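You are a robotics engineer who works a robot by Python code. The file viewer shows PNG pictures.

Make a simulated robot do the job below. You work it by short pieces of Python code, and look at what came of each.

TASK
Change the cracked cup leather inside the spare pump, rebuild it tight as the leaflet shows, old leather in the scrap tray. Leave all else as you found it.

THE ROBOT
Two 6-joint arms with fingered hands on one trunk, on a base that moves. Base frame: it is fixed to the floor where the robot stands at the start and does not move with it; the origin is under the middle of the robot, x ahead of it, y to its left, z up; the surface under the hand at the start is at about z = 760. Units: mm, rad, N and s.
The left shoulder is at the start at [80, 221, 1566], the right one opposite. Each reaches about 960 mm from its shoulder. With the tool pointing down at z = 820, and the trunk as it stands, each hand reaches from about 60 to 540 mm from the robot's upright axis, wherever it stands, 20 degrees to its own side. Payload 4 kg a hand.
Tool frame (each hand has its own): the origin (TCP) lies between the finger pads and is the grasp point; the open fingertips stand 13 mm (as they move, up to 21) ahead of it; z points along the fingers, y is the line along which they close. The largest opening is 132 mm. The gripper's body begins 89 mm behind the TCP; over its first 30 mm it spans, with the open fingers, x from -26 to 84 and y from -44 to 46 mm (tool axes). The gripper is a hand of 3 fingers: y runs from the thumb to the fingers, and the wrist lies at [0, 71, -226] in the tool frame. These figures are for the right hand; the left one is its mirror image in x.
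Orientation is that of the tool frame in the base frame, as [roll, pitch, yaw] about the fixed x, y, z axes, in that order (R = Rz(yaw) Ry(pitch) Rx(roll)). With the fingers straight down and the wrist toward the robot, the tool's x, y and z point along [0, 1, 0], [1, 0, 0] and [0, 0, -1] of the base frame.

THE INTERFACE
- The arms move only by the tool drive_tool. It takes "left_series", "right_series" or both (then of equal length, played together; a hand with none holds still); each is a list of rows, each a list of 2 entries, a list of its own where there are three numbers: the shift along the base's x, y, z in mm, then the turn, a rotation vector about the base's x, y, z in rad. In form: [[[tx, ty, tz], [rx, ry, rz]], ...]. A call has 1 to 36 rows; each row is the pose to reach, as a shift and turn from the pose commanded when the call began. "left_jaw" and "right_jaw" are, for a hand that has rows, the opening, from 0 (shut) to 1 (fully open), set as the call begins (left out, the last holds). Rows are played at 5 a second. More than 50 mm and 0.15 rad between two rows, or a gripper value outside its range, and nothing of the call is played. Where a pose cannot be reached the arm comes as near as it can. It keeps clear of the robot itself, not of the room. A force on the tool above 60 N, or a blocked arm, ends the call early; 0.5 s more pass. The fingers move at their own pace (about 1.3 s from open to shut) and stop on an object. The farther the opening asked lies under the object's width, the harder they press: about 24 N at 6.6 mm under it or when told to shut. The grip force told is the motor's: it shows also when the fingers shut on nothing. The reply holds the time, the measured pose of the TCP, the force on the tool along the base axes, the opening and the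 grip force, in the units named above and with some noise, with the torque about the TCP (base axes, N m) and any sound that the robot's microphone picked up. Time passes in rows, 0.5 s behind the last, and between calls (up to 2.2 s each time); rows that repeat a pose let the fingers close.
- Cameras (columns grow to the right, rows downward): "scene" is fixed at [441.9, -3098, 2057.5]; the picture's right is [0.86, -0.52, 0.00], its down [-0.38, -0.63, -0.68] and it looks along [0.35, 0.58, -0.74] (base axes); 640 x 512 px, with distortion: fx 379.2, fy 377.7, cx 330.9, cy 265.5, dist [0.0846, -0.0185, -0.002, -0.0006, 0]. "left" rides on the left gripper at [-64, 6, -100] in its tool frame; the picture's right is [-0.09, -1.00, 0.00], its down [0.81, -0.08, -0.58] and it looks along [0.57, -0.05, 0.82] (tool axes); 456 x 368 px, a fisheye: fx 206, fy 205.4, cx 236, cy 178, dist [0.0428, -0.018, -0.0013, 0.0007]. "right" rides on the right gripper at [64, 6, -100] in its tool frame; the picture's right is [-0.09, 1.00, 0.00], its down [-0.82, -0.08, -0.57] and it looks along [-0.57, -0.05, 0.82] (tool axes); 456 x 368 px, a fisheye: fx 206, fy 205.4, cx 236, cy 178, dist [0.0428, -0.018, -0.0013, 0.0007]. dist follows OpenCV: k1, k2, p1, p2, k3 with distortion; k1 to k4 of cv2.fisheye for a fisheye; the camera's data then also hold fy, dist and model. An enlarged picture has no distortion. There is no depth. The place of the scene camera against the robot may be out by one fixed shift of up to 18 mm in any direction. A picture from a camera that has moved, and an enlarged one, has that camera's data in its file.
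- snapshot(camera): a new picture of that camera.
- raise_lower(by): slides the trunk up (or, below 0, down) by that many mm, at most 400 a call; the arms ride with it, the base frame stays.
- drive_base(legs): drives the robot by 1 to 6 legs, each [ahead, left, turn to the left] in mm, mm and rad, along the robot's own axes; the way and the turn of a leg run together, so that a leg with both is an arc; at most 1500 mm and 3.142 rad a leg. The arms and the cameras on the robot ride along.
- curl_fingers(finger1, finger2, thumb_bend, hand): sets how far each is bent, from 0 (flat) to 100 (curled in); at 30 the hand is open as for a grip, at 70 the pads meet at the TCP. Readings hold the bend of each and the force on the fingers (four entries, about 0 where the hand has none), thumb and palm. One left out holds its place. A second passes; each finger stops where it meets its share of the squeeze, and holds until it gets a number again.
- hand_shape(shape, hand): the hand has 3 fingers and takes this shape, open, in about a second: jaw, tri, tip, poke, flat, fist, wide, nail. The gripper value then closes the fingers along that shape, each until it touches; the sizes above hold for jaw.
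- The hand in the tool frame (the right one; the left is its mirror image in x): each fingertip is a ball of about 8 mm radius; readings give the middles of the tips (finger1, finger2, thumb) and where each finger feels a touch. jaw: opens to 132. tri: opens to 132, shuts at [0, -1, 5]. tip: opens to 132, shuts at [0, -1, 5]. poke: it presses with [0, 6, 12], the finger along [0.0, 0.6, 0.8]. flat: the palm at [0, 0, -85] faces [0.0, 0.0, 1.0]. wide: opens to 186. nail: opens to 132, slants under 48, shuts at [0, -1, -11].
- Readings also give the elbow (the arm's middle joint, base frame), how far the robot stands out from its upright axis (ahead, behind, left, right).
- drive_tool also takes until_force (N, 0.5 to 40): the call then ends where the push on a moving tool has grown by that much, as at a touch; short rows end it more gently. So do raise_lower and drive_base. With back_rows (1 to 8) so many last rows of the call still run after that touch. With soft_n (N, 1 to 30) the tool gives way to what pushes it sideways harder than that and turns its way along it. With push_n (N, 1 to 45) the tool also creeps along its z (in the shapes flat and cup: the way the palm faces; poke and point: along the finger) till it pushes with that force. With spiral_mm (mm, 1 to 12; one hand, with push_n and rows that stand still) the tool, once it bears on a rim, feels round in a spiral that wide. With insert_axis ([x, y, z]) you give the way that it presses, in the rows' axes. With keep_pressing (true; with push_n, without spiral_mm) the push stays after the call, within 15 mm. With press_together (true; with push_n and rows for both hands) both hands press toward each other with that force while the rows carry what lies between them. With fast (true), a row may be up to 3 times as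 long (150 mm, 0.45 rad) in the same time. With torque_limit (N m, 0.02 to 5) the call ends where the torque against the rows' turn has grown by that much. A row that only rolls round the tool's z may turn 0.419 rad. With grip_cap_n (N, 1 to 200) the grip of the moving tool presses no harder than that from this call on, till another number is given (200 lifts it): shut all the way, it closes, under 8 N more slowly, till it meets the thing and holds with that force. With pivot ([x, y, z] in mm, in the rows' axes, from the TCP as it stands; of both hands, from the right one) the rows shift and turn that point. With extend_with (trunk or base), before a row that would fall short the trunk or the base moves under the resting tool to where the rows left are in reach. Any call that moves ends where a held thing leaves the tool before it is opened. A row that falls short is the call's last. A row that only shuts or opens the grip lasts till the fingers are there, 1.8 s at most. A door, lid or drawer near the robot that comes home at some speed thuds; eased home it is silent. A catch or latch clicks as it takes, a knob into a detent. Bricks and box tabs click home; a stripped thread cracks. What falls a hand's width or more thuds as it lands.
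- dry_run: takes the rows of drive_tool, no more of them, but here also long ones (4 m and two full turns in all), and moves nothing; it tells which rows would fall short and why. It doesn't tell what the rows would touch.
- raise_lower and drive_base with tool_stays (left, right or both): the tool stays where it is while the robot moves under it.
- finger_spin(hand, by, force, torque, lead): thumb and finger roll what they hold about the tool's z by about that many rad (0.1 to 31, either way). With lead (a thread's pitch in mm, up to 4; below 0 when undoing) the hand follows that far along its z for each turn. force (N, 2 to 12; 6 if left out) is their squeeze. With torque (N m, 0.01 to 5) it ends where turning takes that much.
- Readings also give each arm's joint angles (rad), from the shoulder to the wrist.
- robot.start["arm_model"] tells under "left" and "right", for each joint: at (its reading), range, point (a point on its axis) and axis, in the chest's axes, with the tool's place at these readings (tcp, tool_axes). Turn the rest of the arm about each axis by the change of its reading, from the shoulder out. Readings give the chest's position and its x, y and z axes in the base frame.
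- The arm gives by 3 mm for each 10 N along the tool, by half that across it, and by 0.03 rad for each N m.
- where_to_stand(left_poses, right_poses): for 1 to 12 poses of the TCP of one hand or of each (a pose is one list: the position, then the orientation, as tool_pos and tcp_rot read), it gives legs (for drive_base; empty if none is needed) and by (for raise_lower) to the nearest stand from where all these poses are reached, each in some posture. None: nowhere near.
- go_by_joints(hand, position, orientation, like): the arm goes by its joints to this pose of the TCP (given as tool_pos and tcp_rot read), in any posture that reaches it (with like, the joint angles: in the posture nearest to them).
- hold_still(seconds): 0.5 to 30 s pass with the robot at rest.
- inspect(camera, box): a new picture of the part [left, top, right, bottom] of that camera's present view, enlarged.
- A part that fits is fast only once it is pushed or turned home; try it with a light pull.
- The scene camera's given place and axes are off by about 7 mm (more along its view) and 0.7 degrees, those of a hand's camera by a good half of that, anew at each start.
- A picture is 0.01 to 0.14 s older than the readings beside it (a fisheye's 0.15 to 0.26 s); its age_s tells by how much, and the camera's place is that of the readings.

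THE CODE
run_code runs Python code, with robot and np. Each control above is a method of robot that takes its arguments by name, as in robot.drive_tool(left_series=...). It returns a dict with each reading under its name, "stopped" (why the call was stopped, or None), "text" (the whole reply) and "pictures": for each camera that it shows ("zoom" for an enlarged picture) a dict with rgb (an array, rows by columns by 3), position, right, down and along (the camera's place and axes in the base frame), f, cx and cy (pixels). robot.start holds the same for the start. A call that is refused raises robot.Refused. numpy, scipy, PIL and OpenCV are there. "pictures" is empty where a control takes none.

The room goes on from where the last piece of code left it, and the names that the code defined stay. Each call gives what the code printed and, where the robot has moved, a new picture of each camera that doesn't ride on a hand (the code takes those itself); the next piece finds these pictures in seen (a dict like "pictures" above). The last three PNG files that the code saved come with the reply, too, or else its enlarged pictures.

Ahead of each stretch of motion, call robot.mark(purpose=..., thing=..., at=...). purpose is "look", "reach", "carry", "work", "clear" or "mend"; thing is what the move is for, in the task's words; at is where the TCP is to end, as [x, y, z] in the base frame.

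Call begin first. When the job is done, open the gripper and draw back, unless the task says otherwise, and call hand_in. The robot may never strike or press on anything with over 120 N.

Request:
begin()

```text
The code runs in /workdir/runs/start0.
t: 0.0
left_tool_pos: [568.4, 399.5, 952.7]
left_tcp_rot: [-3.141, 0.0, 1.567]
left_contact_force: [-0.3, -0.9, 0.8]
left_torque: [-0.03, -0.05, -0.02]
left_grip_width: 131.8
left_gripper_force: 0.0
left_shape: jaw
left_bend: [30.0, 30.0, 30.0]
left_finger forces: [0.0, 0.0, 0.1, 0.0, 0.0, 0.1]
left_fingertips: [[-12.4, 74.3, 4.9], [12.5, 74.3, 5.4], [-0.4, -75.2, 3.9]]
left_joint angles: [0.309, 0.649, 0.0, 0.71, -0.22, -2.021, -0.339]
left_elbow: [324.6, 297.3, 1288.5]
right_tool_pos: [546.6, 1.1, 952.1]
right_tcp_rot: [-3.139, 0.003, 1.57]
right_contact_force: [0.4, -0.8, -0.1]
right_torque: [0.0, -0.02, 0.02]
right_grip_width: 132.1
right_gripper_force: 0.1
right_shape: jaw
right_bend: [30.0, 30.0, 30.0]
right_finger forces: [0.0, 0.0, 0.0, 0.0, 0.1, 0.0]
right_fingertips: [[12.1, 74.1, 5.4], [-12.2, 73.8, 5.0], [-0.4, -74.8, 4.2]]
right_joint angles: [-0.391, 0.625, 0.0, 0.752, 0.274, -2.019, 0.428]
right_elbow: [311.4, -124.1, 1283.5]
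trunk travel left (down, up): [-818.0, 22.0]
robot x, y, heading: [1.1, -2.3, -0.001]
stands out: [702.0, 290.0, 449.0, 313.0]
chest position: [5.8, 2.7, 1565.8]
chest axes: [[1.0, 0.0, -0.0033], [0.0, 1.0, -0.0011], [0.0033, 0.0011, 1.0]]
at 0 s; pictures: scene
```

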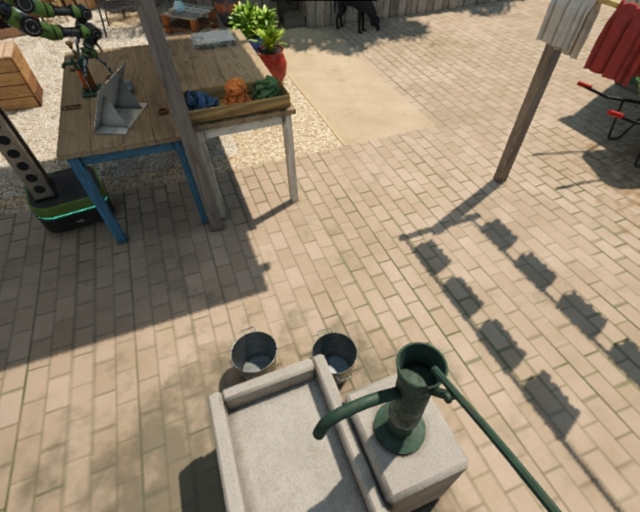

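```python
from PIL import Image
import cv2
print(robot.start.keys())
print(robot.start['arm_model'])
def save(p,name,scale=1):
    im=Image.fromarray(p['rgb'])
    if scale!=1: im=im.resize((int(im.width*scale),int(im.height*scale)),Image.LANCZOS)
    im.save(name)
r=robot.inspect(camera='scene',box=[30,10,190,150])
print(r['text'])
save(r['pictures']['zoom'],'z.png')
for c in ['left','right']:
    r=robot.snapshot(camera=c); p=r['pictures'][c]
    print({k:v for k,v in p.items() if k!='rgb'})
    save(p,c+'.png',2)
```

```text
dict_keys(['stopped', 'text', 't', 'left_tool_pos', 'left_tcp_rot', 'left_contact_force', 'left_torque', 'left_grip_width', 'left_gripper_force', 'left_shape', 'left_bend', 'left_finger forces', 'left_fingertips', 'left_joint angles', 'left_elbow', 'right_tool_pos', 'right_tcp_rot', 'right_contact_force', 'right_torque', 'right_grip_width', 'right_gripper_force', 'right_shape', 'right_bend', 'right_finger forces', 'right_fingertips', 'right_joint angles', 'right_elbow', 'trunk travel left (down, up)', 'robot x, y, heading', 'stands out', 'chest position', 'chest axes', 'pictures', 'arm_model'])
{'left': {'at': [0.30945, 0.64856, 0.0, 0.7107, -0.22061, -2.02057, -0.33842], 'range': [[-1.8675, 1.8675], [-1.15192, 2.16421], [0.0, 0.0], [0.03491, 2.56563], [-2.86234, 2.86234], [-2.00713, 2.00713], [-3.00197, 3.00197]], 'point': [[74.5, 219.0, 104.2], [74.8, 219.1, 0.6], [139.8, 239.9, -88.8], [320.3, 297.6, -274.4], [414.8, 327.8, -334.1], [631.5, 397.1, -382.2], [586.9, 397.3, -436.1]], 'axis': [[-0.0033, -0.0011, 1.0], [0.3046, -0.9525, -0.0001], [0.0, 0.0, 0.0], [0.3046, -0.9525, -0.0001], [-0.9319, -0.298, 0.2066], [0.2542, -0.9432, -0.2141], [0.6382, -0.0028, 0.7699]], 'slides': [False, False, False, False, False, False, False], 'tcp': [562.2, 397.8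, -608.2], 'tool_axes': [[0.0015, 1.0, 0.0024], [1.0, -0.0015, 0.006], [0.006, 0.0024, -1.0]]}, 'right': {'at': [-0.3913, 0.62483, 0.0, 0.75206, 0.27471, -2.01935, 0.42813], 'range': [[-1.8675, 1.8675], [-1.15192, 2.16421], [0.0, 0.0], [0.03491, 2.56563], [-2.86234, 2.86234], [-2.00713, 2.00713], [-3.00197, 3.00197]], 'point': [[74.5, -222.7, 103.8], [74.8, -222.6, 0.1], [136.0, -197.4, -90.9], [307.0, -126.8, -280.9], [399.7, -88.6, -338.9], [610.8, -1.5, -382.9], [566.1, -1.5, -436.8]], 'axis': [[0.0033, 0.0011, -1.0], [0.3814, -0.9244, 0.0002], [0.0, 0.0, 0.0], [0.3814, -0.9244, 0.0002], [0.9077, 0.3745, -0.1892], [0.3197, -0.9094, -0.2662], [-0.6386, 0.0008, -0.7696]], 'slides': [False, False, False, False, False, False, False], 'tcp': [541.3, -1.3, -608.9], 'tool_axes': [[-0.0001, 1.0, 0.0012], [1.0, 0.0001, 0.0055], [0.0055, 0.0012, -1.0]]}}
3.78 times; it has an f, cx and cy of its own
{'position': array([ 574.6,  335.9, 1051.5]), 'right': array([-9.957e-01, -9.220e-02,  8.000e-04]), 'down': array([-0.0749,  0.8135,  0.5768]), 'along': array([-0.0538,  0.5742, -0.8169]), 'f': 206.0, 'cx': 236.0, 'cy': 178.0, 'fy': 205.4, 'dist': array([ 0.0428, -0.018 , -0.0013,  0.0007]), 'model': 'fisheye', 'age_s': 0.158}
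{'position': array([ 552.7,   65.5, 1053.1]), 'right': array([ 9.957e-01, -9.230e-02,  2.000e-04]), 'down': array([-0.0755, -0.8138,  0.5763]), 'along': array([-0.0531, -0.5739, -0.8172]), 'f': 206.0, 'cx': 236.0, 'cy': 178.0, 'fy': 205.4, 'dist': array([ 0.0428, -0.018 , -0.0013,  0.0007]), 'model': 'fisheye', 'age_s': 0.233}
at 0 s; pictures: z.png, left.png, right.png
```

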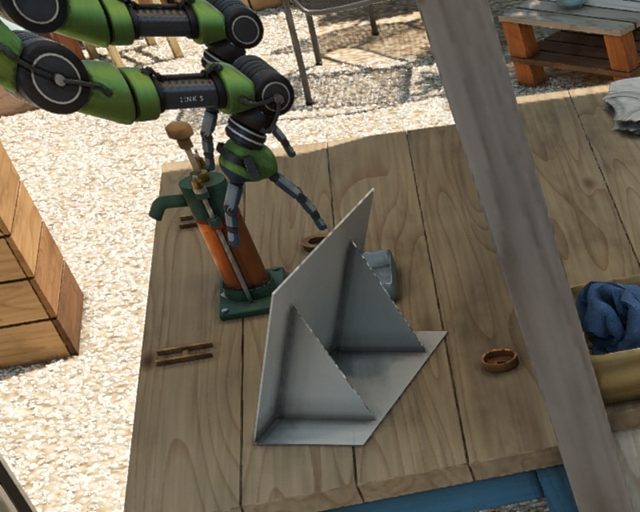

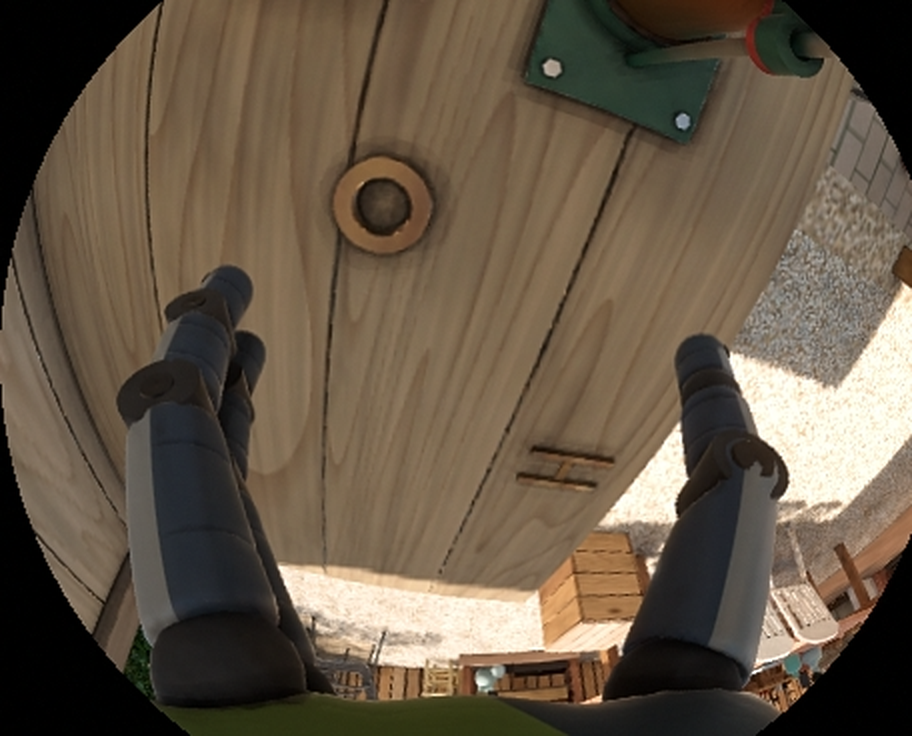

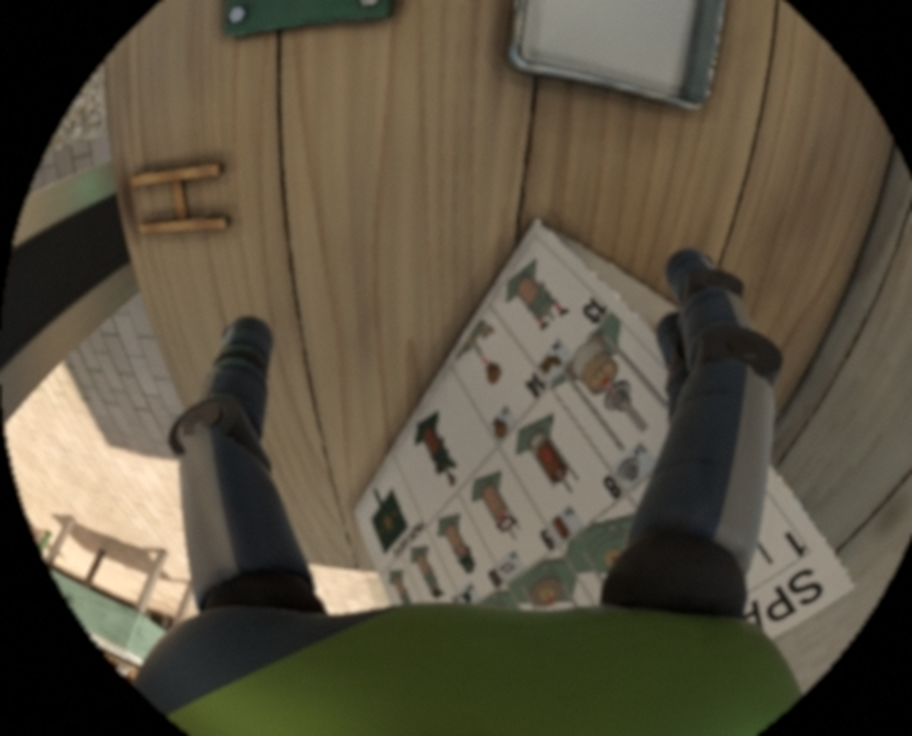

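```python
def zoom(cam,box,name):
    r=robot.inspect(camera=cam,box=box); p=r['pictures']['zoom']; save(p,name); return p
z1=zoom('scene',[55,30,125,100],'z1.png')
z2=zoom('right',[170,100,430,330],'z2.png')
z3=zoom('left',[250,0,420,90],'z3.png')
for z in (z1,z2,z3): print({k:v for k,v in z.items() if k!='rgb'}, z['rgb'].shape)
print({k:v for k,v in robot.start['pictures']['scene'].items() if k!='rgb'})
```

```text
{'position': array([  441.9, -3098. ,  2057.5]), 'right': array([ 0.8551, -0.5185,  0.    ]), 'down': array([-0.3817, -0.6294, -0.6769]), 'along': array([ 0.351 ,  0.5788, -0.7361]), 'f': 2888.5, 'cx': 2067.7, 'cy': 1714.1, 'age_s': 0.049} (512, 640, 3)
{'position': array([ 552.7,   65.5, 1053.1]), 'right': array([ 9.957e-01, -9.230e-02,  2.000e-04]), 'down': array([-0.0755, -0.8138,  0.5763]), 'along': array([-0.0531, -0.5739, -0.8172]), 'f': 167.9, 'cx': 95.8, 'cy': 95.8, 'age_s': 0.233} (456, 456, 3)
{'position': array([ 574.6,  335.9, 1051.5]), 'right': array([-9.957e-01, -9.220e-02,  8.000e-04]), 'down': array([-0.0749,  0.8135,  0.5768]), 'along': array([-0.0538,  0.5742, -0.8169]), 'f': 220.0, 'cx': -16.0, 'cy': 471.7, 'age_s': 0.158} (456, 456, 3)
{'position': array([  441.9, -3098. ,  2057.5]), 'right': array([ 0.8551, -0.5185,  0.    ]), 'down': array([-0.3817, -0.6294, -0.6769]), 'along': array([ 0.351 ,  0.5788, -0.7361]), 'f': 379.2, 'cx': 330.9, 'cy': 265.5, 'fy': 377.7, 'dist': array([ 0.0846, -0.0185, -0.002 , -0.0006,  0.    ]), 'model': 'radial', 'age_s': 0.049}
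at 0 s; pictures: z1.png, z2.png, z3.png
```

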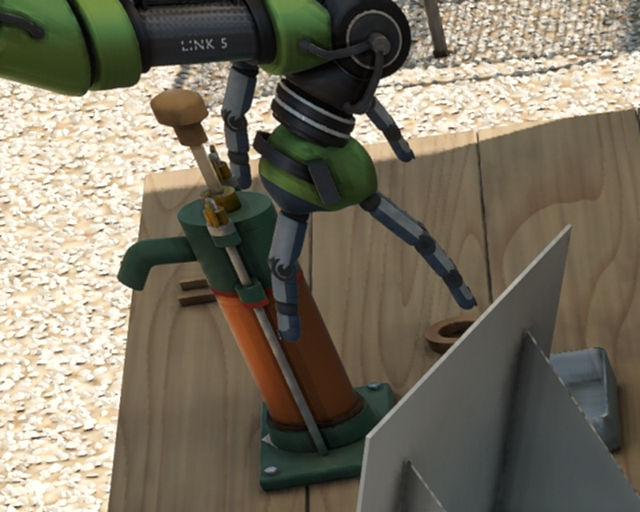

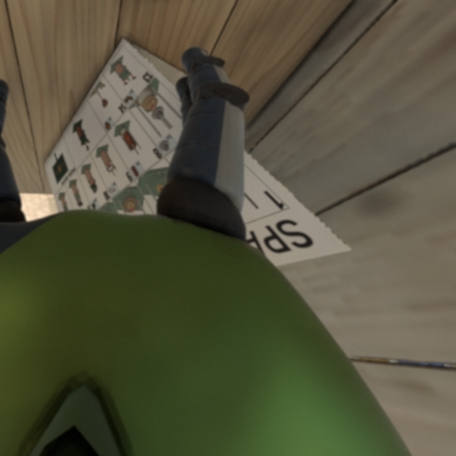

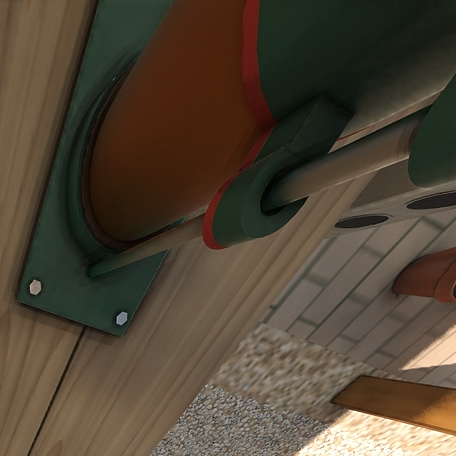

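```python
from scipy.spatial.transform import Rotation as Rot
from scipy.optimize import least_squares
np.set_printoptions(precision=2,suppress=True,linewidth=150)
def camR(p): return np.array([p['right'],p['down'],p['along']],float)
def ray(p,u,v):
    fx=p['f']; fy=p.get('fy',fx); m=p.get('model')
    K=np.array([[fx,0,p['cx']],[0,fy,p['cy']],[0,0,1.]])
    if m=='fisheye':
        x=(u-p['cx'])/fx; y=(v-p['cy'])/fy; td=np.hypot(x,y); k=p['dist']; t=td
        for i in range(20):
            f=t*(1+k[0]*t**2+k[1]*t**4+k[2]*t**6+k[3]*t**8)-td
            t-=f/(1+3*k[0]*t**2+5*k[1]*t**4+7*k[2]*t**6+9*k[3]*t**8)
        d=np.array([np.sin(t)*x/max(td,1e-9),np.sin(t)*y/max(td,1e-9),np.cos(t)])
    elif m=='radial':
        q=cv2.undistortPoints(np.array([[[u,v]]],float),K,np.array(p['dist'],float))[0,0]; d=np.array([q[0],q[1],1])
    else: d=np.array([(u-p['cx'])/fx,(v-p['cy'])/fy,1])
    d=camR(p).T@d
    return np.array(p['position'],float),d/np.linalg.norm(d)
def proj(p,X):
    X=np.asarray(X,float); sh=X.shape[:-1]
    c=(X.reshape(-1,3)-p['position'])@camR(p).T
    fx=p['f']; fy=p.get('fy',fx); m=p.get('model')
    if m=='fisheye':
        r=np.hypot(c[:,0],c[:,1]); t=np.arctan2(r,c[:,2]); k=p['dist']
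        td=t*(1+k[0]*t**2+k[1]*t**4+k[2]*t**6+k[3]*t**8); x=c[:,0]/np.maximum(r,1e-9)*td; y=c[:,1]/np.maximum(r,1e-9)*td
    else:
        z=np.where(c[:,2]>1e-6,c[:,2],1e-6)
        x=c[:,0]/z; y=c[:,1]/z
        if m=='radial':
            k1,k2,p1,p2,k3=p['dist']; r2=x*x+y*y; s=1+k1*r2+k2*r2**2+k3*r2**3
            x,y=x*s+2*p1*x*y+p2*(r2+2*x*x), y*s+p1*(r2+2*y*y)+2*p2*x*y
    return np.stack([x*fx+p['cx'],y*fy+p['cy']],-1).reshape(sh+(2,))
def onz(p,u,v,z):
    o,d=ray(p,u,v); return o+d*(z-o[2])/d[2]
def tri(*obs):
    A=np.zeros((3,3)); b=np.zeros(3); rs=[ray(*o) for o in obs]
    for o,d in rs:
        M=np.eye(3)-np.outer(d,d); A+=M; b+=M@o
    X=np.linalg.solve(A,b)
    return X,[round(float(np.linalg.norm(np.cross(X-o,d))),1) for o,d in rs]
S0=robot.start['pictures']['scene']
L0=robot.snapshot(camera='left')['pictures']['left']; R0=robot.snapshot(camera='right')['pictures']['right']
Z0=zoom('scene',[30,10,190,150],'z.png')
print('leaflet bottom near scene',onz(Z0,256,443,760), 'base corners',onz(Z0,366,443,760),onz(Z0,446,332,760))
print('leaflet bottom R',onz(R0,538/2,220/2,760),onz(R0,355/2,510/2,760))
print('top corner',tri((Z0,373,189),(R0,853/2,588/2)))
print('new leather',onz(L0,383/2,205/2,772),onz(Z0,316,241,772))
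print('other ring',onz(Z0,500,358,772))
print('base bolts L',onz(L0,553/2,68/2,775),onz(L0,682/2,121/2,775))
print('base bolts R',onz(R0,236/2,14/2,775),onz(R0,370/2,0,775))
print('H left',onz(L0,565/2,469/2,765),'H right',onz(R0,181/2,200/2,765),onz(Z0,186,355,765))
print('tray',onz(R0,512/2,65/2,780),onz(R0,700/2,107/2,780))
print('bolt', tri((z1,270,469),(R0,118,7)))
```

```text
leaflet bottom near scene [ 356.75 -276.63  760.  ] base corners [ 524.54 -378.38  760.  ] [754.44  -8.6  760.  ]
leaflet bottom R [592.82 -23.57 760.  ] [ 359.61 -370.83  760.  ]
top corner (array([ 701.89,  -78.53, 1041.2 ]), [19.6, 19.6])
new leather [628.99 410.86 772.  ] [617.49 553.44 772.  ]
other ring [ 812.99 -202.74  772.  ]
base bolts L [526.75 308.51 775.  ] [433.68 324.15 775.  ]
base bolts R [405.48 159.62 775.  ] [497.26 141.46 775.  ]
H left [438.95 680.9  765.  ] H right [315.96  37.5  765.  ] [298.66 140.65 765.  ]
tray [578.93  86.3  780.  ] [705.07  62.48 780.  ]
bolt (array([409.55, 151.13, 817.12]), [16.4, 16.4])
at 0 s; pictures: z.png
```

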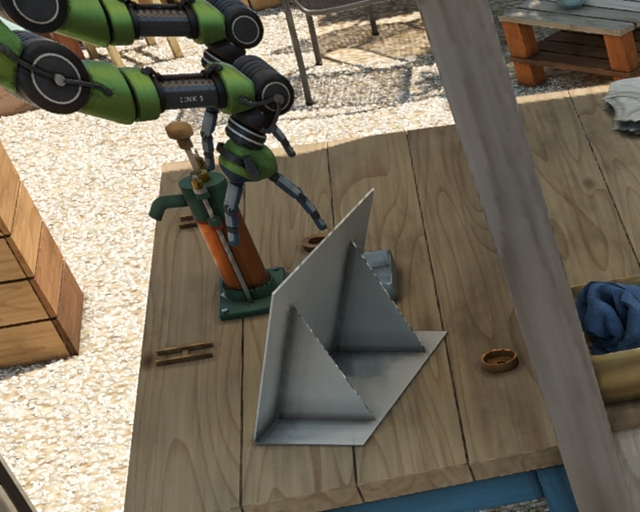

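```python
def mosaic(cam,pts,tile=60,full=None):
    """pts: HxWx3 world points -> image sampled from enlarged tiles"""
    if full is None: full=robot.snapshot(camera=cam)['pictures'][cam]
    uv=proj(full,pts); H,W=full['rgb'].shape[:2]
    out=cv2.remap(full['rgb'],uv[...,0].astype('f4'),uv[...,1].astype('f4'),cv2.INTER_CUBIC)
    ok=(uv[...,0]>=0)&(uv[...,0]<W)&(uv[...,1]>=0)&(uv[...,1]<H)
    ti=(uv//tile).astype(int); n=0
    for a,b in sorted(set(map(tuple,ti[ok].reshape(-1,2)))):
        m=ok&(ti[...,0]==a)&(ti[...,1]==b)
        u0,v0=uv[m].min(0)-3; u1,v1=uv[m].max(0)+3
        box=[int(max(0,u0)),int(max(0,v0)),int(min(W,u1+1)),int(min(H,v1+1))]
        try: z=robot.inspect(camera=cam,box=box)['pictures']['zoom']
        except Exception as e:
            continue
        q=proj(z,pts); h,w=z['rgb'].shape[:2]
        mm=m&(q[...,0]>=0)&(q[...,0]<w-1)&(q[...,1]>=0)&(q[...,1]<h-1)
        im=cv2.remap(z['rgb'],q[...,0].astype('f4'),q[...,1].astype('f4'),cv2.INTER_LINEAR)
        out[mm]=im[mm]; n+=1
    return out
def plane_pts(o,ex,ey,w,h,s):
    xs=np.arange(0,w,s); ys=np.arange(0,h,s)
    return np.array(o)+xs[None,:,None]*np.array(ex)+ys[:,None,None]*np.array(ey)
A=onz(R0,538/2,220/2,760); B=onz(R0,355/2,510/2,760)
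ex=(B-A)/np.linalg.norm(B-A)
o,d=ray(R0,853/2,588/2); t=(A-o)@ex/(d@ex); C=o+t*d
print(A,B,C,np.linalg.norm(C-A))
up=(C-A)/np.linalg.norm(C-A); print(up, np.cross(ex,up))
im=mosaic('right',plane_pts(C-ex*10+up*10,ex,-up,450,np.linalg.norm(C-A)+20,0.35),tile=50)
Image.fromarray(im).save('leaf.png')
```

```text
[592.82 -23.57 760.  ] [ 359.61 -370.83  760.  ] [ 713.11 -104.34 1020.2 ] 297.81987695637554
[ 0.4  -0.27  0.87] [-0.73  0.49  0.49]
at 0 s; pictures: leaf.png
```

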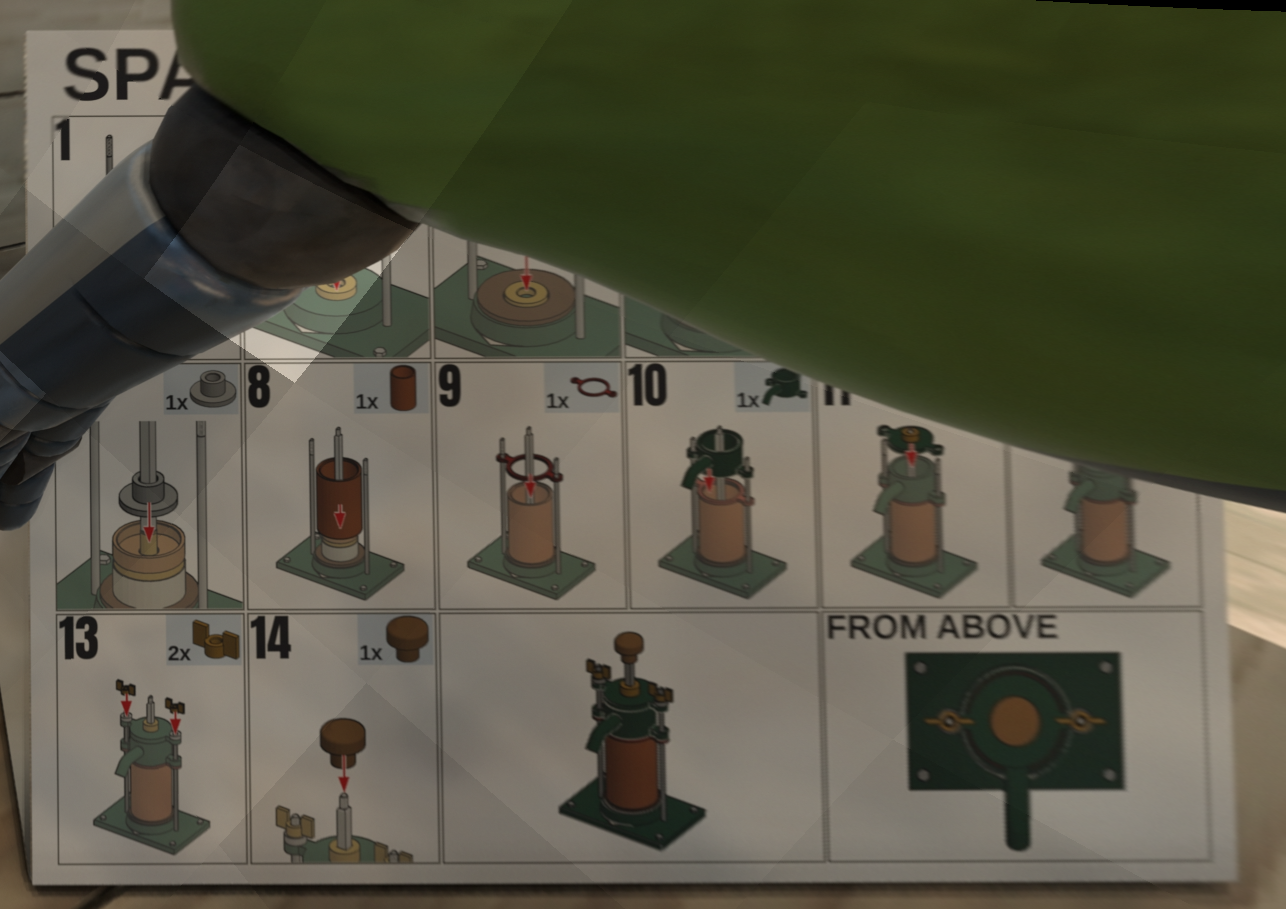

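```python
a=zoom('left',[160,72,224,136],'a.png')
b=zoom('scene',[150,98,180,124],'b.png')
c=zoom('left',[250,210,314,260],'c.png')
d=zoom('right',[56,70,126,130],'d.png')
e=zoom('scene',[60,35,100,70],'e.png')
def grid(ps,name,cols=2,h=512):
    ims=[Image.fromarray(p['rgb'] if isinstance(p,dict) else p) for p in ps]
    W=max(i.width for i in ims); H=max(i.height for i in ims); rows=(len(ims)+cols-1)//cols
    G=Image.new('RGB',(W*cols,H*rows))
    for k,i in enumerate(ims): G.paste(i,((k%cols)*W,(k//cols)*H))
    G.save(name)
grid([a,b,c,d],'g1.png')
f=zoom('scene',[50,20,260,170],'f.png')
save(e,'e.png')
```

```text
at 0 s; pictures: g1.png, f.png, e.png
```

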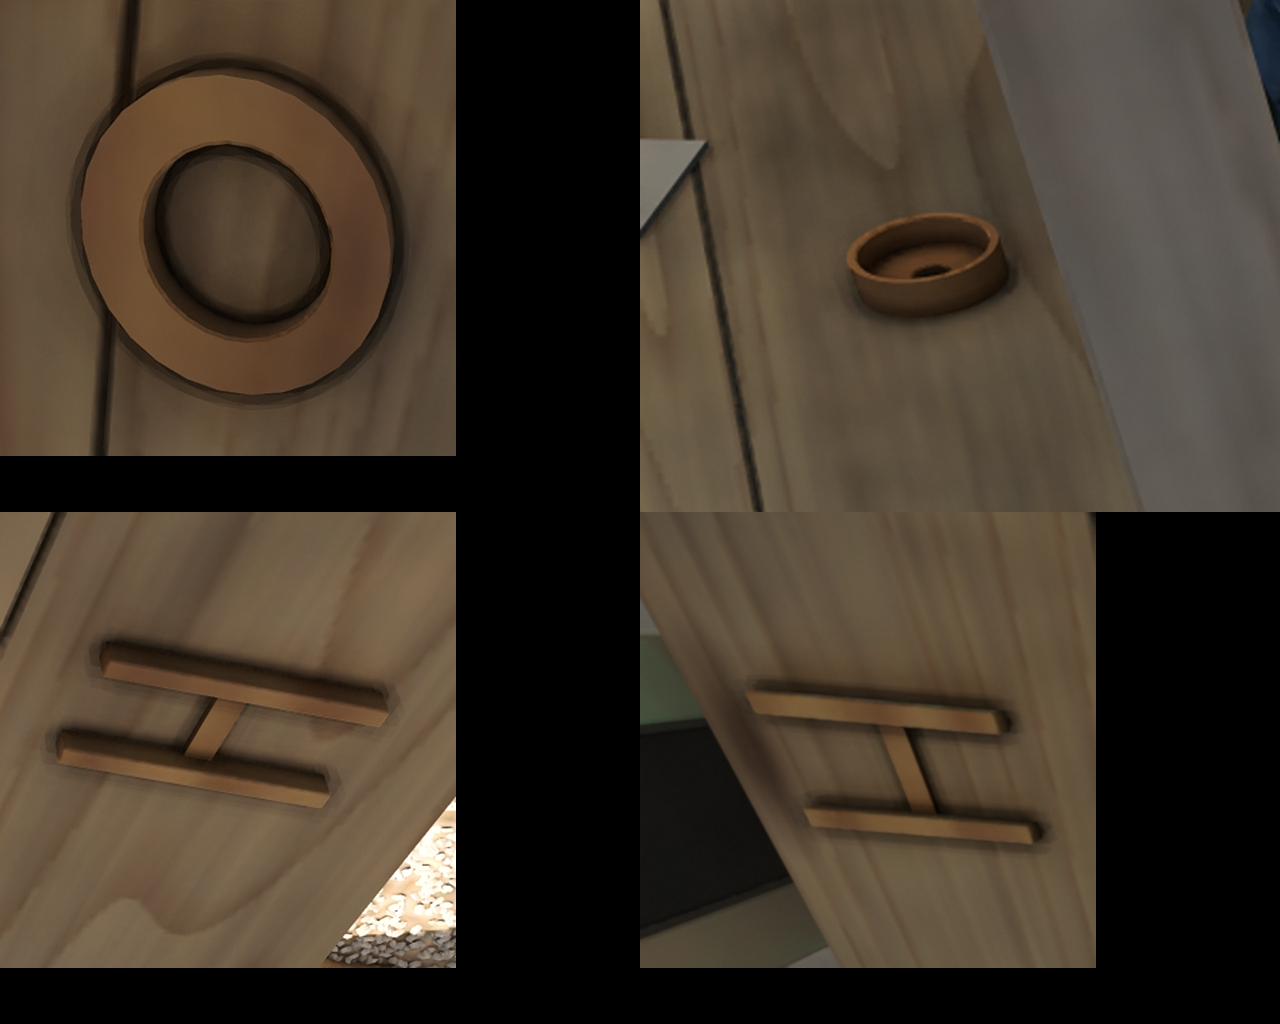

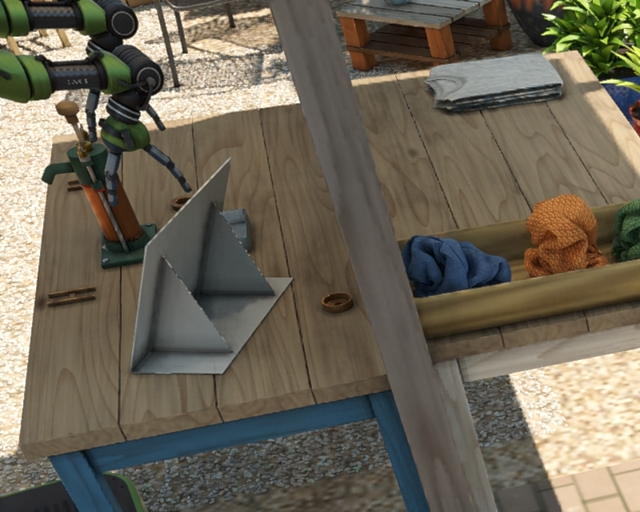

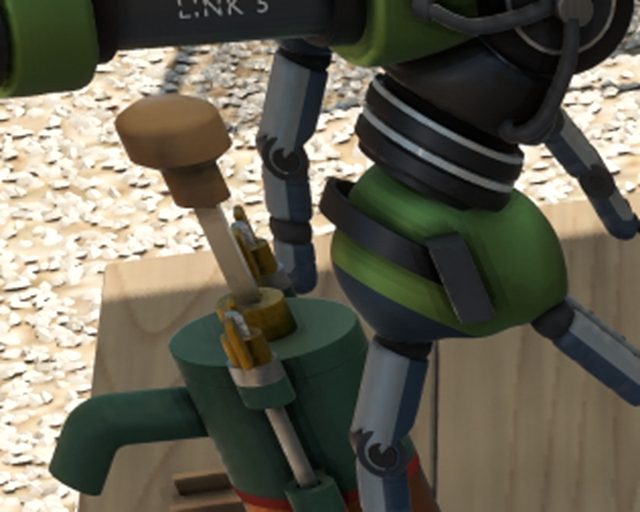

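```python
# scene-camera correction from points measured by the hand cameras
obs=[(z1,(270,469),[405.5,159.6,775]),(z1,(374,386),[526.75,308.5,775]),(Z0,(256,443),[359.6,-370.8,760]),(Z0,(373,189),[713.1,-104.3,1020.2]),(Z0,(186,355),[316,37.5,765]),(z1,(456,331),[629,411,772])]
def corr(p,x):
    q=dict(p); Rm=Rot.from_rotvec(x[:3]).as_matrix()
    for k in ('right','down','along'): q[k]=Rm@p[k]
    q['position']=p['position']+x[3:6]; return q
def res(x):
    r=[]
    for p,uv,X in obs:
        r+=list((proj(corr(p,x),np.array(X,float))-uv)/p['f']*3500/3)
    return r+list(x[:3]/0.012)+list(x[3:]/12)
sx=least_squares(res,np.zeros(6),x_scale=[.01]*3+[10]*3).x; print(sx*[57,57,57,1,1,1],np.array(res(sx))*3)
def onaxis(p,u,v,xy):
    o,d=ray(p,u,v); t=((np.array(xy)-o[:2])@d[:2])/(d[:2]@d[:2]); return o+t*d
ec=corr(e,sx); zc=corr(z1,sx)
P=np.array([465.8,233.4])
for n,uv in dict(knobtop=(172,118),knob_neck_bot=(198,197),bush_top=(252,303),cap_top=(267,338)).items(): print(n,onaxis(ec,*uv,P))
ax=np.array([0.171,0.985])
for n,uv in dict(rodtop=(229,311),spacer=(255,375),capear=(266,392),headear=(315,495)).items(): print(n,onaxis(ec,*uv,P-60*ax))
print('far rod',onaxis(ec,238,207,P+60*ax))
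print('leather',onz(corr(b,sx),923-640,247,776))
print('table edge',onz(corr(f,sx),50,135,760),onz(corr(f,sx),22,445,760),onz(corr(f,sx),385,375,760))
print('stand',onz(corr(Z0,sx),366,443,760),onz(corr(Z0,sx),446,332,760))
rows=[[[-30,60,220],[0,0,0]],[[-81,232,220],[0,0,0]],[[-81,232,300],[0,0,0]]]
print(robot.dry_run(right_series=rows)['text'])
```

```text
[ -0.51   0.4   -0.73 -22.9    3.48 -14.36] [ 0.98  2.6  -0.97 -1.27 -3.43  3.26 -4.6   3.57  4.51 -5.42  3.31 -2.71 -2.26  1.74 -3.21 -5.73  0.87 -3.59]
knobtop [ 468.15  233.37 1071.78]
knob_neck_bot [ 464.39  233.42 1038.87]
bush_top [466.86 233.38 992.33]
cap_top [466.56 233.39 976.9 ]
rodtop [ 455.58  174.3  1009.58]
spacer [454.39 174.31 981.91]
capear [455.69 174.3  974.17]
headear [456.61 174.29 927.94]
far rod [ 479.48  292.44 1013.99]
leather [ 803.46 -312.18  776.  ]
table edge [ 409.55 1087.5   760.  ] [ 134.48 -541.71  760.  ] [ 799.37 -655.79  760.  ]
stand [ 524.09 -468.8   760.  ] [ 750.46 -124.08  760.  ]
right hand would fall short: row 1, 2, 3 (row 1: joint 5 at its end (1 is at the shoulder); short by 230.0 mm and 0.0 rad; no clear posture reaches the last pose from here; with extend_with the robot looks for a place from which the rows are in reach)
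right fingertips at the last pose, as now bent (base frame): [[539.0, 244.0, 1249.0], [539.0, 220.0, 1249.0], [390.0, 232.0, 1250.0]]
at 0 s; pictures: scene
```

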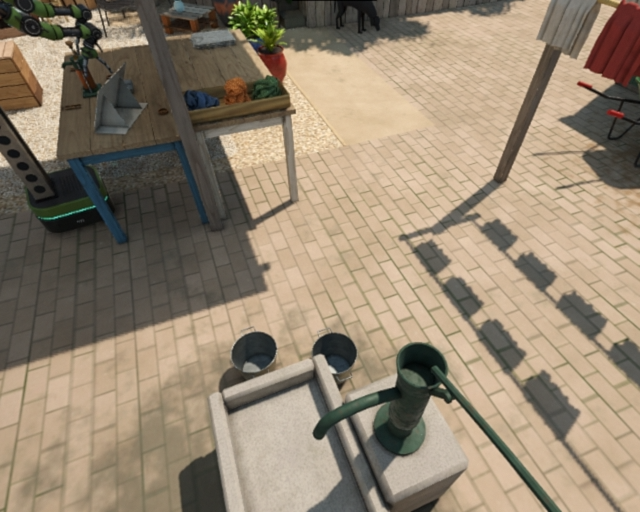

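```python
AM=robot.start['arm_model']; IDX=[0,1,3,4,5,6]
ST=dict(robot.start)
def chest(st=None):
    st=st or ST
    return np.array(st['chest position'],float),np.array(st['chest axes'],float).T
def fk(h,q,ch=None,pts=False):
    m=AM[h]; Rm=np.eye(3); t=np.zeros(3); P_=[]
    for i in IDX:
        a=np.array(m['axis'][i]); a=a/np.linalg.norm(a); p=np.array(m['point'][i])
        P_.append(Rm@p+t)
        Ri=Rot.from_rotvec(a*(q[i]-m['at'][i])).as_matrix()
        t=t+Rm@(p-Ri@p); Rm=Rm@Ri
    cp,cR=ch or chest()
    pos=cp+cR@(Rm@np.array(m['tcp'])+t); Rt=cR@Rm@np.array(m['tool_axes']).T
    if pts: return pos,Rt,[cp+cR@x for x in P_]
    return pos,Rt
def ik(h,pos,Rt,q0,ch=None):
    m=AM[h]; lo=np.array([m['range'][i][0] for i in IDX]); hi=np.array([m['range'][i][1] for i in IDX])
    def full(x):
        q=np.zeros(7); q[IDX]=x; return q
    def r(x):
        p,R_=fk(h,full(x),ch); return np.r_[(p-pos)/200,Rot.from_matrix(R_@Rt.T).as_rotvec()]
    s=least_squares(r,np.clip(np.array(q0)[IDX],lo+1e-4,hi-1e-4),bounds=(lo,hi),max_nfev=60)
    return full(s.x),float(np.linalg.norm(s.fun)*200)
def Rdown(psi,tilt=0):
    # psi: heading of tool y (thumb->fingers) in base; tilt: tool z pitched toward +tool y heading
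    y=np.array([np.cos(psi),np.sin(psi),0]); z=np.array([0,0,-1.]); 
    z2=z*np.cos(tilt)+y*np.sin(tilt); y2=y*np.cos(tilt)-z*np.sin(tilt)
    return np.stack([np.cross(y2,z2),y2,z2],1)
for h in ('left','right'): print(fk(h,ST[h+'_joint angles'])[0],ST[h+'_tool_pos'])
D=np.radians
for h in ('left','right'):
  for z in (800,900,1000,1060,1120,1200,1260):
    out=[]
    for sgn in (-1,1):
      q=np.array(ST[h+'_joint angles']); row=[]
      for a in range(0,271,15):
        q,er=ik(h,np.array([466,233,z]),Rdown(D(sgn*a)),q); row.append('#' if er<1 else '.')
      out.append(''.join(row))
    print(h,z,out[0][::-1],'|',out[1])
```

```text
[566.05 399.4  955.37] [568.4, 399.5, 952.7]
[545.37   0.51 955.15] [546.6, 1.1, 952.1]
left 800 ###....############ | ############....###
left 900 ##.....#########... | ...#########......#
left 1000 ................... | ...................
left 1060 ................... | ...................
left 1120 ................... | ...................
left 1200 ................... | ...................
left 1260 ................... | ...................
right 800 ................... | ...................
right 900 .....#............. | ...........#.......
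right 1000 ................... | ...................
right 1060 .####.....######### | #.###..............
right 1120 ...##.....#######.. | ...................
right 1200 ................... | ...................
right 1260 ................... | ...................
at 0 s; pictures: none, as the robot has not moved
```

```python
def _u(a): a=np.array(a,float); return a/np.linalg.norm(a)
def _rv(a,t):
    K=np.array([[0,-a[2],a[1]],[a[2],0,-a[0]],[-a[1],a[0],0]]); return np.eye(3)+np.sin(t)*K+(1-np.cos(t))*K@K
def sp1(a,u,v):
    u=u-a*(a@u); v=v-a*(a@v); return np.arctan2(a@np.cross(u,v),u@v)
wrap=lambda a:(a+np.pi)%(2*np.pi)-np.pi
def iks(h,pos,Rt,ch=None):
    """all solutions (q, margin) ignoring limits; margin<0 = outside"""
    m=AM[h]; cp,cR=ch or chest(); pos=cR.T@(np.array(pos,float)-cp); Rt=cR.T@Rt
    a=[_u(m['axis'][i]) for i in IDX]; p=[np.array(m['point'][i]) for i in IDX]; at=np.array([m['at'][i] for i in IDX])
    T0=np.array(m['tool_axes']).T; T0=Rot.from_matrix(T0).as_matrix(); Rd=Rt@T0.T
    W0=p[4]; W=pos+Rd@(W0-np.array(m['tcp'])); S=p[1]
    u=W0-p[2]; v=S-p[2]; dd=np.linalg.norm(W-S)
    c=(u@u+v@v-dd*dd)/(2*np.linalg.norm(u)*np.linalg.norm(v))
    if abs(c)>1: return []
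    t0=sp1(a[2],u,v); out=[]
    lo=np.array([m['range'][i][0] for i in IDX]); hi=np.array([m['range'][i][1] for i in IDX])
    for t3 in (t0+np.arccos(c),t0-np.arccos(c)):
        t3=wrap(t3)
        if not -0.1<at[2]+t3<3.1: continue
        W1=p[2]+_rv(a[2],t3)@u
        t1=sp1(a[0],W0-S,W-S)
        t2=sp1(a[1],W1-S,_rv(a[0],-t1)@(W-S))
        R3=_rv(a[0],t1)@_rv(a[1],t2)@_rv(a[2],t3); Rw=R3.T@Rd
        g=Rw@a[5]; ang=np.arccos(np.clip(a[3]@g,-1,1)); cur=sp1(a[4],a[3],a[5])
        for t5 in (ang-cur,-ang-cur):
            t4=sp1(a[3],_rv(a[4],t5)@a[5],g)
            R5=_rv(a[3],t4)@_rv(a[4],t5); t6=sp1(a[5],a[4],R5.T@Rw@a[4])
            x=wrap(at+np.array([t1,t2,t3,t4,t5,t6])); q=np.zeros(7); q[IDX]=x
            out.append((q,float(np.min(np.minimum(x-lo,hi-x)))))
    return out
for h in ('left','right'):
    print(iks(h,*fk(h,ST[h+'_joint angles'])))
def mp(h,xy,zs,ch=None,tilt=0,Rf=None):
    print(h,xy,'psi -180..165 step 15; A: j5<0, B: j5>0')
    for z in zs:
        s=''
        for a in range(-180,180,15):
            so=[q for q,mg in iks(h,[xy[0],xy[1],z],(Rf or Rdown)(D(a),tilt),ch) if mg>0.02]
            A_=any(q[5]<0 for q in so); B_=any(q[5]>0 for q in so)
            s+=('|' if a%90==0 else '')+('#' if A_ and B_ else 'A' if A_ else 'B' if B_ else '.')
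        print('%5d'%z,s)
for h in ('left','right'): mp(h,(466,233),(780,850,900,950,1000,1060,1120,1200,1260))
```

```text
[(array([0.31, 0.65, 0.  , 0.71, 2.92, 2.02, 2.8 ]), -0.05922947284704838), (array([ 0.31,  0.65,  0.  ,  0.71, -0.22, -2.02, -0.34]), -0.013845875975172728)]
[(array([-0.39,  0.63,  0.  ,  0.75, -2.87,  2.02, -2.71]), -0.012013724280026672), (array([-0.39,  0.63,  0.  ,  0.75,  0.27, -2.02,  0.43]), -0.011850923335391617)]
left (466, 233) psi -180..165 step 15; A: j5<0, B: j5>0
  780 |.#####|####A.|..A###|######
  850 |.A####|#####A|AAA###|######
  900 |.A####|####..|....##|######
  950 |.A####|##....|.....#|#####A
 1000 |.A####|##....|......|#####A
 1060 |.A####|#.....|......|.####A
 1120 |.A####|......|......|.####A
 1200 |.A###.|......|......|...##A
 1260 |..#...|......|......|.....A
right (466, 233) psi -180..165 step 15; A: j5<0, B: j5>0
  780 |......|......|......|......
  850 |..#A#.|......|......|......
  900 |###.A#|##....|......|.....#
  950 |###.A#|####..|......|...###
 1000 |##A.A#|######|......|..####
 1060 |##A.A#|######|......|.#####
 1120 |##A.A#|#####.|......|...###
 1200 |##A.A#|####..|......|....##
 1260 |##A..#|###...|......|.....#
at 0 s; pictures: none, as the robot has not moved
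```

```python
CAMT={'right':(np.array([64,6,-100.]),np.array([[-0.09,1,0],[-0.82,-0.08,-0.57],[-0.57,-0.05,0.82]])),
      'left':(np.array([-64,6,-100.]),np.array([[-0.09,-1,0],[0.81,-0.08,-0.58],[0.57,-0.05,0.82]]))}
def Rof(rpy): return Rot.from_euler('xyz',rpy).as_matrix()
def rpy(Rm): return Rot.from_matrix(Rm).as_euler('xyz')
for h,p in (('right',R0),('left',L0)):
    Rt=Rof(ST[h+'_tcp_rot']); CAMT[h]=(Rt.T@(p['position']-np.array(ST[h+'_tool_pos'])),camR(p)@Rt); print(CAMT[h])
def vcam(h,pos,Rt):
    p=dict(R0 if h=='right' else L0); c,M=CAMT[h]; M=M@Rt.T
    p.update(position=np.array(pos)+Rt@c,right=M[0],down=M[1],along=M[2]); return p
free=np.zeros((368,456),np.uint8); cv2.circle(free,(236,178),222,1,-1)
for poly in ([(108,152),(140,152),(140,240),(160,305),(60,330),(78,210)],[(330,120),(365,120),(396,170),(385,310),(295,305),(325,220),(322,155)],[(0,368),(95,298),(370,298),(456,368)]):
    cv2.fillPoly(free,[np.array(poly)],0)
free[:6]=0
dist=cv2.distanceTransform(free,cv2.DIST_L2,3)
LP=np.array([A+ex*a+up*b for a in np.linspace(0,420,8) for b in np.linspace(150,297,5)])
q0=np.array(ST['right_joint angles']); qk=[q for q,m in iks('right',[466,233,1130],Rdown(D(-75))) if q[5]<0][0]; print(qk)
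best=[]
rng=np.random.default_rng(0)
for it in range(12000):
    pos=np.array([rng.uniform(400,560),rng.uniform(-20,130),rng.uniform(1000,1180)])
    psi=rng.uniform(-75,0); ti=rng.uniform(0,35); ro=rng.uniform(-40,10)
    Rt=Rdown(D(psi),D(ti))@Rot.from_rotvec([0,D(ro),0]).as_matrix()
    uv=proj(vcam('right',pos,Rt),LP).astype(int)
    if (uv<0).any() or (uv[:,0]>455).any() or (uv[:,1]>367).any(): continue
    if dist[uv[:,1],uv[:,0]].min()<4: continue
    so=[q for q,m in iks('right',pos,Rt) if q[5]<0 and m>0.05]
    if not so: continue
    q=so[0]; best.append((np.linalg.norm(q-q0)+np.linalg.norm(q-qk),pos,psi,ti,ro,q))
best.sort(key=lambda x:x[0]); print(np.linalg.norm(q0-qk))
for x in best[:12]: print(x)
```

```text
(array([  64.1 ,    5.79, -101.21]), array([[-0.09,  1.  , -0.  ],
       [-0.82, -0.08, -0.57],
       [-0.57, -0.05,  0.82]]))
(array([-63.58,   6.38, -98.8 ]), array([[-0.1 , -1.  , -0.  ],
       [ 0.81, -0.08, -0.58],
       [ 0.57, -0.06,  0.82]]))
[-0.76  0.54  0.    1.41  0.6  -1.57  2.19]
1.995291753628482
(np.float64(2.4948846904238673), array([ 549.72,   90.14, 1052.29]), -16.82557917024743, 34.96309888134077, -31.90358689479263, array([-0.77,  0.81,  0.  ,  0.61, -0.07, -1.87,  1.4 ]))
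(np.float64(2.5589723677220175), array([ 528.27,  100.55, 1054.34]), -3.294610665375302, 34.11807522209759, -39.041763579045735, array([-0.84,  0.78,  0.  ,  0.64, -0.16, -1.95,  1.3 ]))
(np.float64(2.8182807937687153), array([ 542.06,   94.78, 1122.83]), -35.49265138341716, 31.79875332263862, -35.46310002235735, array([-0.72,  1.03,  0.  ,  0.39,  0.12, -1.92,  1.72]))
(np.float64(2.828118661846432), array([ 546.86,  111.86, 1073.21]), -3.447260959448755, 30.433115516678974, -38.713531384338, array([-0.82,  0.97,  0.  ,  0.34, -0.12, -1.87,  1.27]))
at 0 s; pictures: none, as the robot has not moved
```

```python
def Rside(h,head,pitch,roll=0):
    # tool z along heading, pitched down by pitch; camera on top
    z=np.array([np.cos(head)*np.cos(pitch),np.sin(head)*np.cos(pitch),-np.sin(pitch)])
    y=np.array([np.sin(head),-np.cos(head),0])*(1 if h=='right' else -1)
    return np.stack([np.cross(y,z),y,z],1)@_rv(np.array([0,0,1.]),roll)
best=[]
nrm=np.cross(ex,up); Lc=A+ex*210+up*150
for it in range(40000):
    pos=np.array([rng.uniform(380,600),rng.uniform(-160,60),rng.uniform(960,1150)])
    he=rng.uniform(-110,-10); pi_=rng.uniform(10,70); ro=rng.uniform(-50,50)
    if (pos-A)@nrm<150: continue
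    Rt=Rside('right',D(he),D(pi_),D(ro))
    vc=vcam('right',pos,Rt)
    uv=proj(vc,LP).astype(int)
    if (uv<0).any() or (uv[:,0]>455).any() or (uv[:,1]>367).any(): continue
    if dist[uv[:,1],uv[:,0]].min()<4: continue
    so=[q for q,m in iks('right',pos,Rt) if q[5]<0 and m>0.05]
    if not so: continue
    q=so[0]; best.append((round(np.linalg.norm(q-q0),2),pos,round(he),round(pi_),round(ro),q,fk('right',q,pts=True)[2][4],_u(vc['position']-Lc)@nrm))
best.sort(key=lambda x:x[0]); print(len(best))
for x in best[:12]: print(*x)
for h in ('left','right'):
    for pit in (0,20,45,60,75):
        print('pitch',pit); mp(h,(466,233),(810,900,1000,1100,1200),tilt=D(pit),Rf=lambda a,t:Rside(h,a,t))
```

```text
1074
2.25 [ 539.64  -97.56 1138.21] -72 49 -49 [-0.5   0.22  0.    1.87 -0.21 -1.67  2.24] [ 461.99  -10.31 1343.79] 0.5891265481418434
2.29 [ 574.8   -77.59 1129.89] -80 67 -48 [-0.37  0.33  0.    1.76  0.06 -1.62  2.42] [ 521.51  -47.18 1358.23] 0.48258229589874024
2.32 [ 566.33 -103.85 1149.56] -53 69 -24 [-0.29  0.21  0.    1.96  0.17 -1.57  2.3 ] [ 481.71  -98.3  1370.27] 0.5075852999002768
2.34 [ 541.31 -147.26 1144.51] -84 53 -48 [-0.38  0.23  0.    1.89 -0.19 -1.71  2.35] [ 483.97  -59.87 1356.59] 0.5231047397045416
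2.37 [ 562.49   45.22 1138.  ] -74 40 -48 [-0.77  0.51  0.    1.36 -0.47 -1.59  2.51] [ 479.05  167.21 1322.54] 0.6021218341130053
2.37 [ 556.84  -20.28 1109.58] -79 51 -49 [-0.61  0.37  0.    1.57 -0.27 -1.58  2.51] [ 492.96   69.01 1318.98] 0.5729032160365894
2.37 [ 534.11 -157.68 1127.61] -84 54 -47 [-0.35  0.19  0.    1.9  -0.17 -1.66  2.37] [ 477.02  -73.25 1340.96] 0.5273217244223716
2.38 [ 546.03  -41.07 1104.06] -72 31 -48 [-0.72  0.31  0.    1.51 -0.58 -1.54  2.41] [ 449.8   102.14 1265.71] 0.6281271785617885
2.39 [ 506.57 -139.53 1138.4 ] -65 42 -42 [-0.51  0.03  0.    2.04 -0.32 -1.57  2.19] [ 401.46  -38.82 1324.72] 0.6615679882467878
2.39 [ 578.33  -78.48 1140.48] -85 62 -46 [-0.42  0.36  0.    1.72 -0.1  -1.62  2.53] [ 523.6   -23.3  1363.78] 0.4842637712894989
2.39 [ 490.3  -102.26 1137.36] -72 51 -48 [-0.53  0.11  0.    2.02 -0.2  -1.71  2.3 ] [ 414.13  -22.26 1346.41] 0.6746191148721115
2.4 [ 520.43 -121.98 1136.16] -70 47 -41 [-0.51  0.12  0.    1.96 -0.3  -1.6   2.3 ] [ 429.62  -26.35 1332.41] 0.6261164658483211
pitch 0
left (466, 233) psi -180..165 step 15; A: j5<0, B: j5>0
  810 |......|......|......|......
  900 |......|.....#|##B##.|......
 1000 |......|....##|##B###|##....
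 1100 |......|....##|######|###...
 1200 |......|....AA|AABBBB|BBB...
pitch 20
left (466, 233) psi -180..165 step 15; A: j5<0, B: j5>0
  810 |......|.....#|##B#..|......
  900 |......|..####|##B###|#.....
 1000 |......|....AA|AAB###|####..
 1100 |......|....##|##A#BB|B###..
 1200 |......|....##|##A###|#BB...
pitch 45
left (466, 233) psi -180..165 step 15; A: j5<0, B: j5>0
  810 |......|...#AA|######|##....
  900 |......|...A##|######|#####.
 1000 |......|....##|###A#B|#####.
 1100 |......|.....#|###A#B|B###..
 1200 |......|.....#|##AA##|#BB...
pitch 60
left (466, 233) psi -180..165 step 15; A: j5<0, B: j5>0
  810 |......|.#AA##|####B#|####..
  900 |###...|...###|###AAB|######
 1000 |......|....##|###AAB|######
 1100 |......|.....#|###AA#|B####.
 1200 |......|......|###AA#|BB#...
pitch 75
left (466, 233) psi -180..165 step 15; A: j5<0, B: j5>0
  810 |####AA|AAA###|#####.|######
  900 |###...|...###|####AA|######
 1000 |#.....|.....#|####AA|B#####
 1100 |......|......|####AA|B####.
 1200 |......|......|.###AA|.B##..
pitch 0
right (466, 233) psi -180..165 step 15; A: j5<0, B: j5>0
  810 |......|......|......|......
  900 |......|......|......|......
 1000 |......|......|#B###.|......
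 1100 |......|....##|######|#.....
 1200 |......|...BBB|####AA|A.....
pitch 20
right (466, 233) psi -180..165 step 15; A: j5<0, B: j5>0
  810 |......|......|......|......
  900 |......|......|.B###.|......
 1000 |......|....##|####AA|#.....
 1100 |......|...#BB|#A####|A.....
 1200 |......|..#B##|#A####|#.....
pitch 45
right (466, 233) psi -180..165 step 15; A: j5<0, B: j5>0
  810 |......|......|......|......
  900 |......|.....#|#####A|......
 1000 |......|...###|AA####|#A....
 1100 |......|.###B#|AA####|#.....
 1200 |......|###B##|AA####|......
pitch 60
right (466, 233) psi -180..165 step 15; A: j5<0, B: j5>0
  810 |......|......|......|......
  900 |......|...###|A#####|......
 1000 |......|.###BA|A#####|##....
 1100 |......|###BBA|A#####|......
 1200 |....##|###B#A|A####A|......
pitch 75
right (466, 233) psi -180..165 step 15; A: j5<0, B: j5>0
  810 |......|......|......|......
  900 |......|..##.A|#####.|......
 1000 |.....#|####.A|######|##....
 1100 |..####|###BAA|A#####|......
 1200 |....##|###BAA|A####.|......
at 0 s; pictures: none, as the robot has not moved
```

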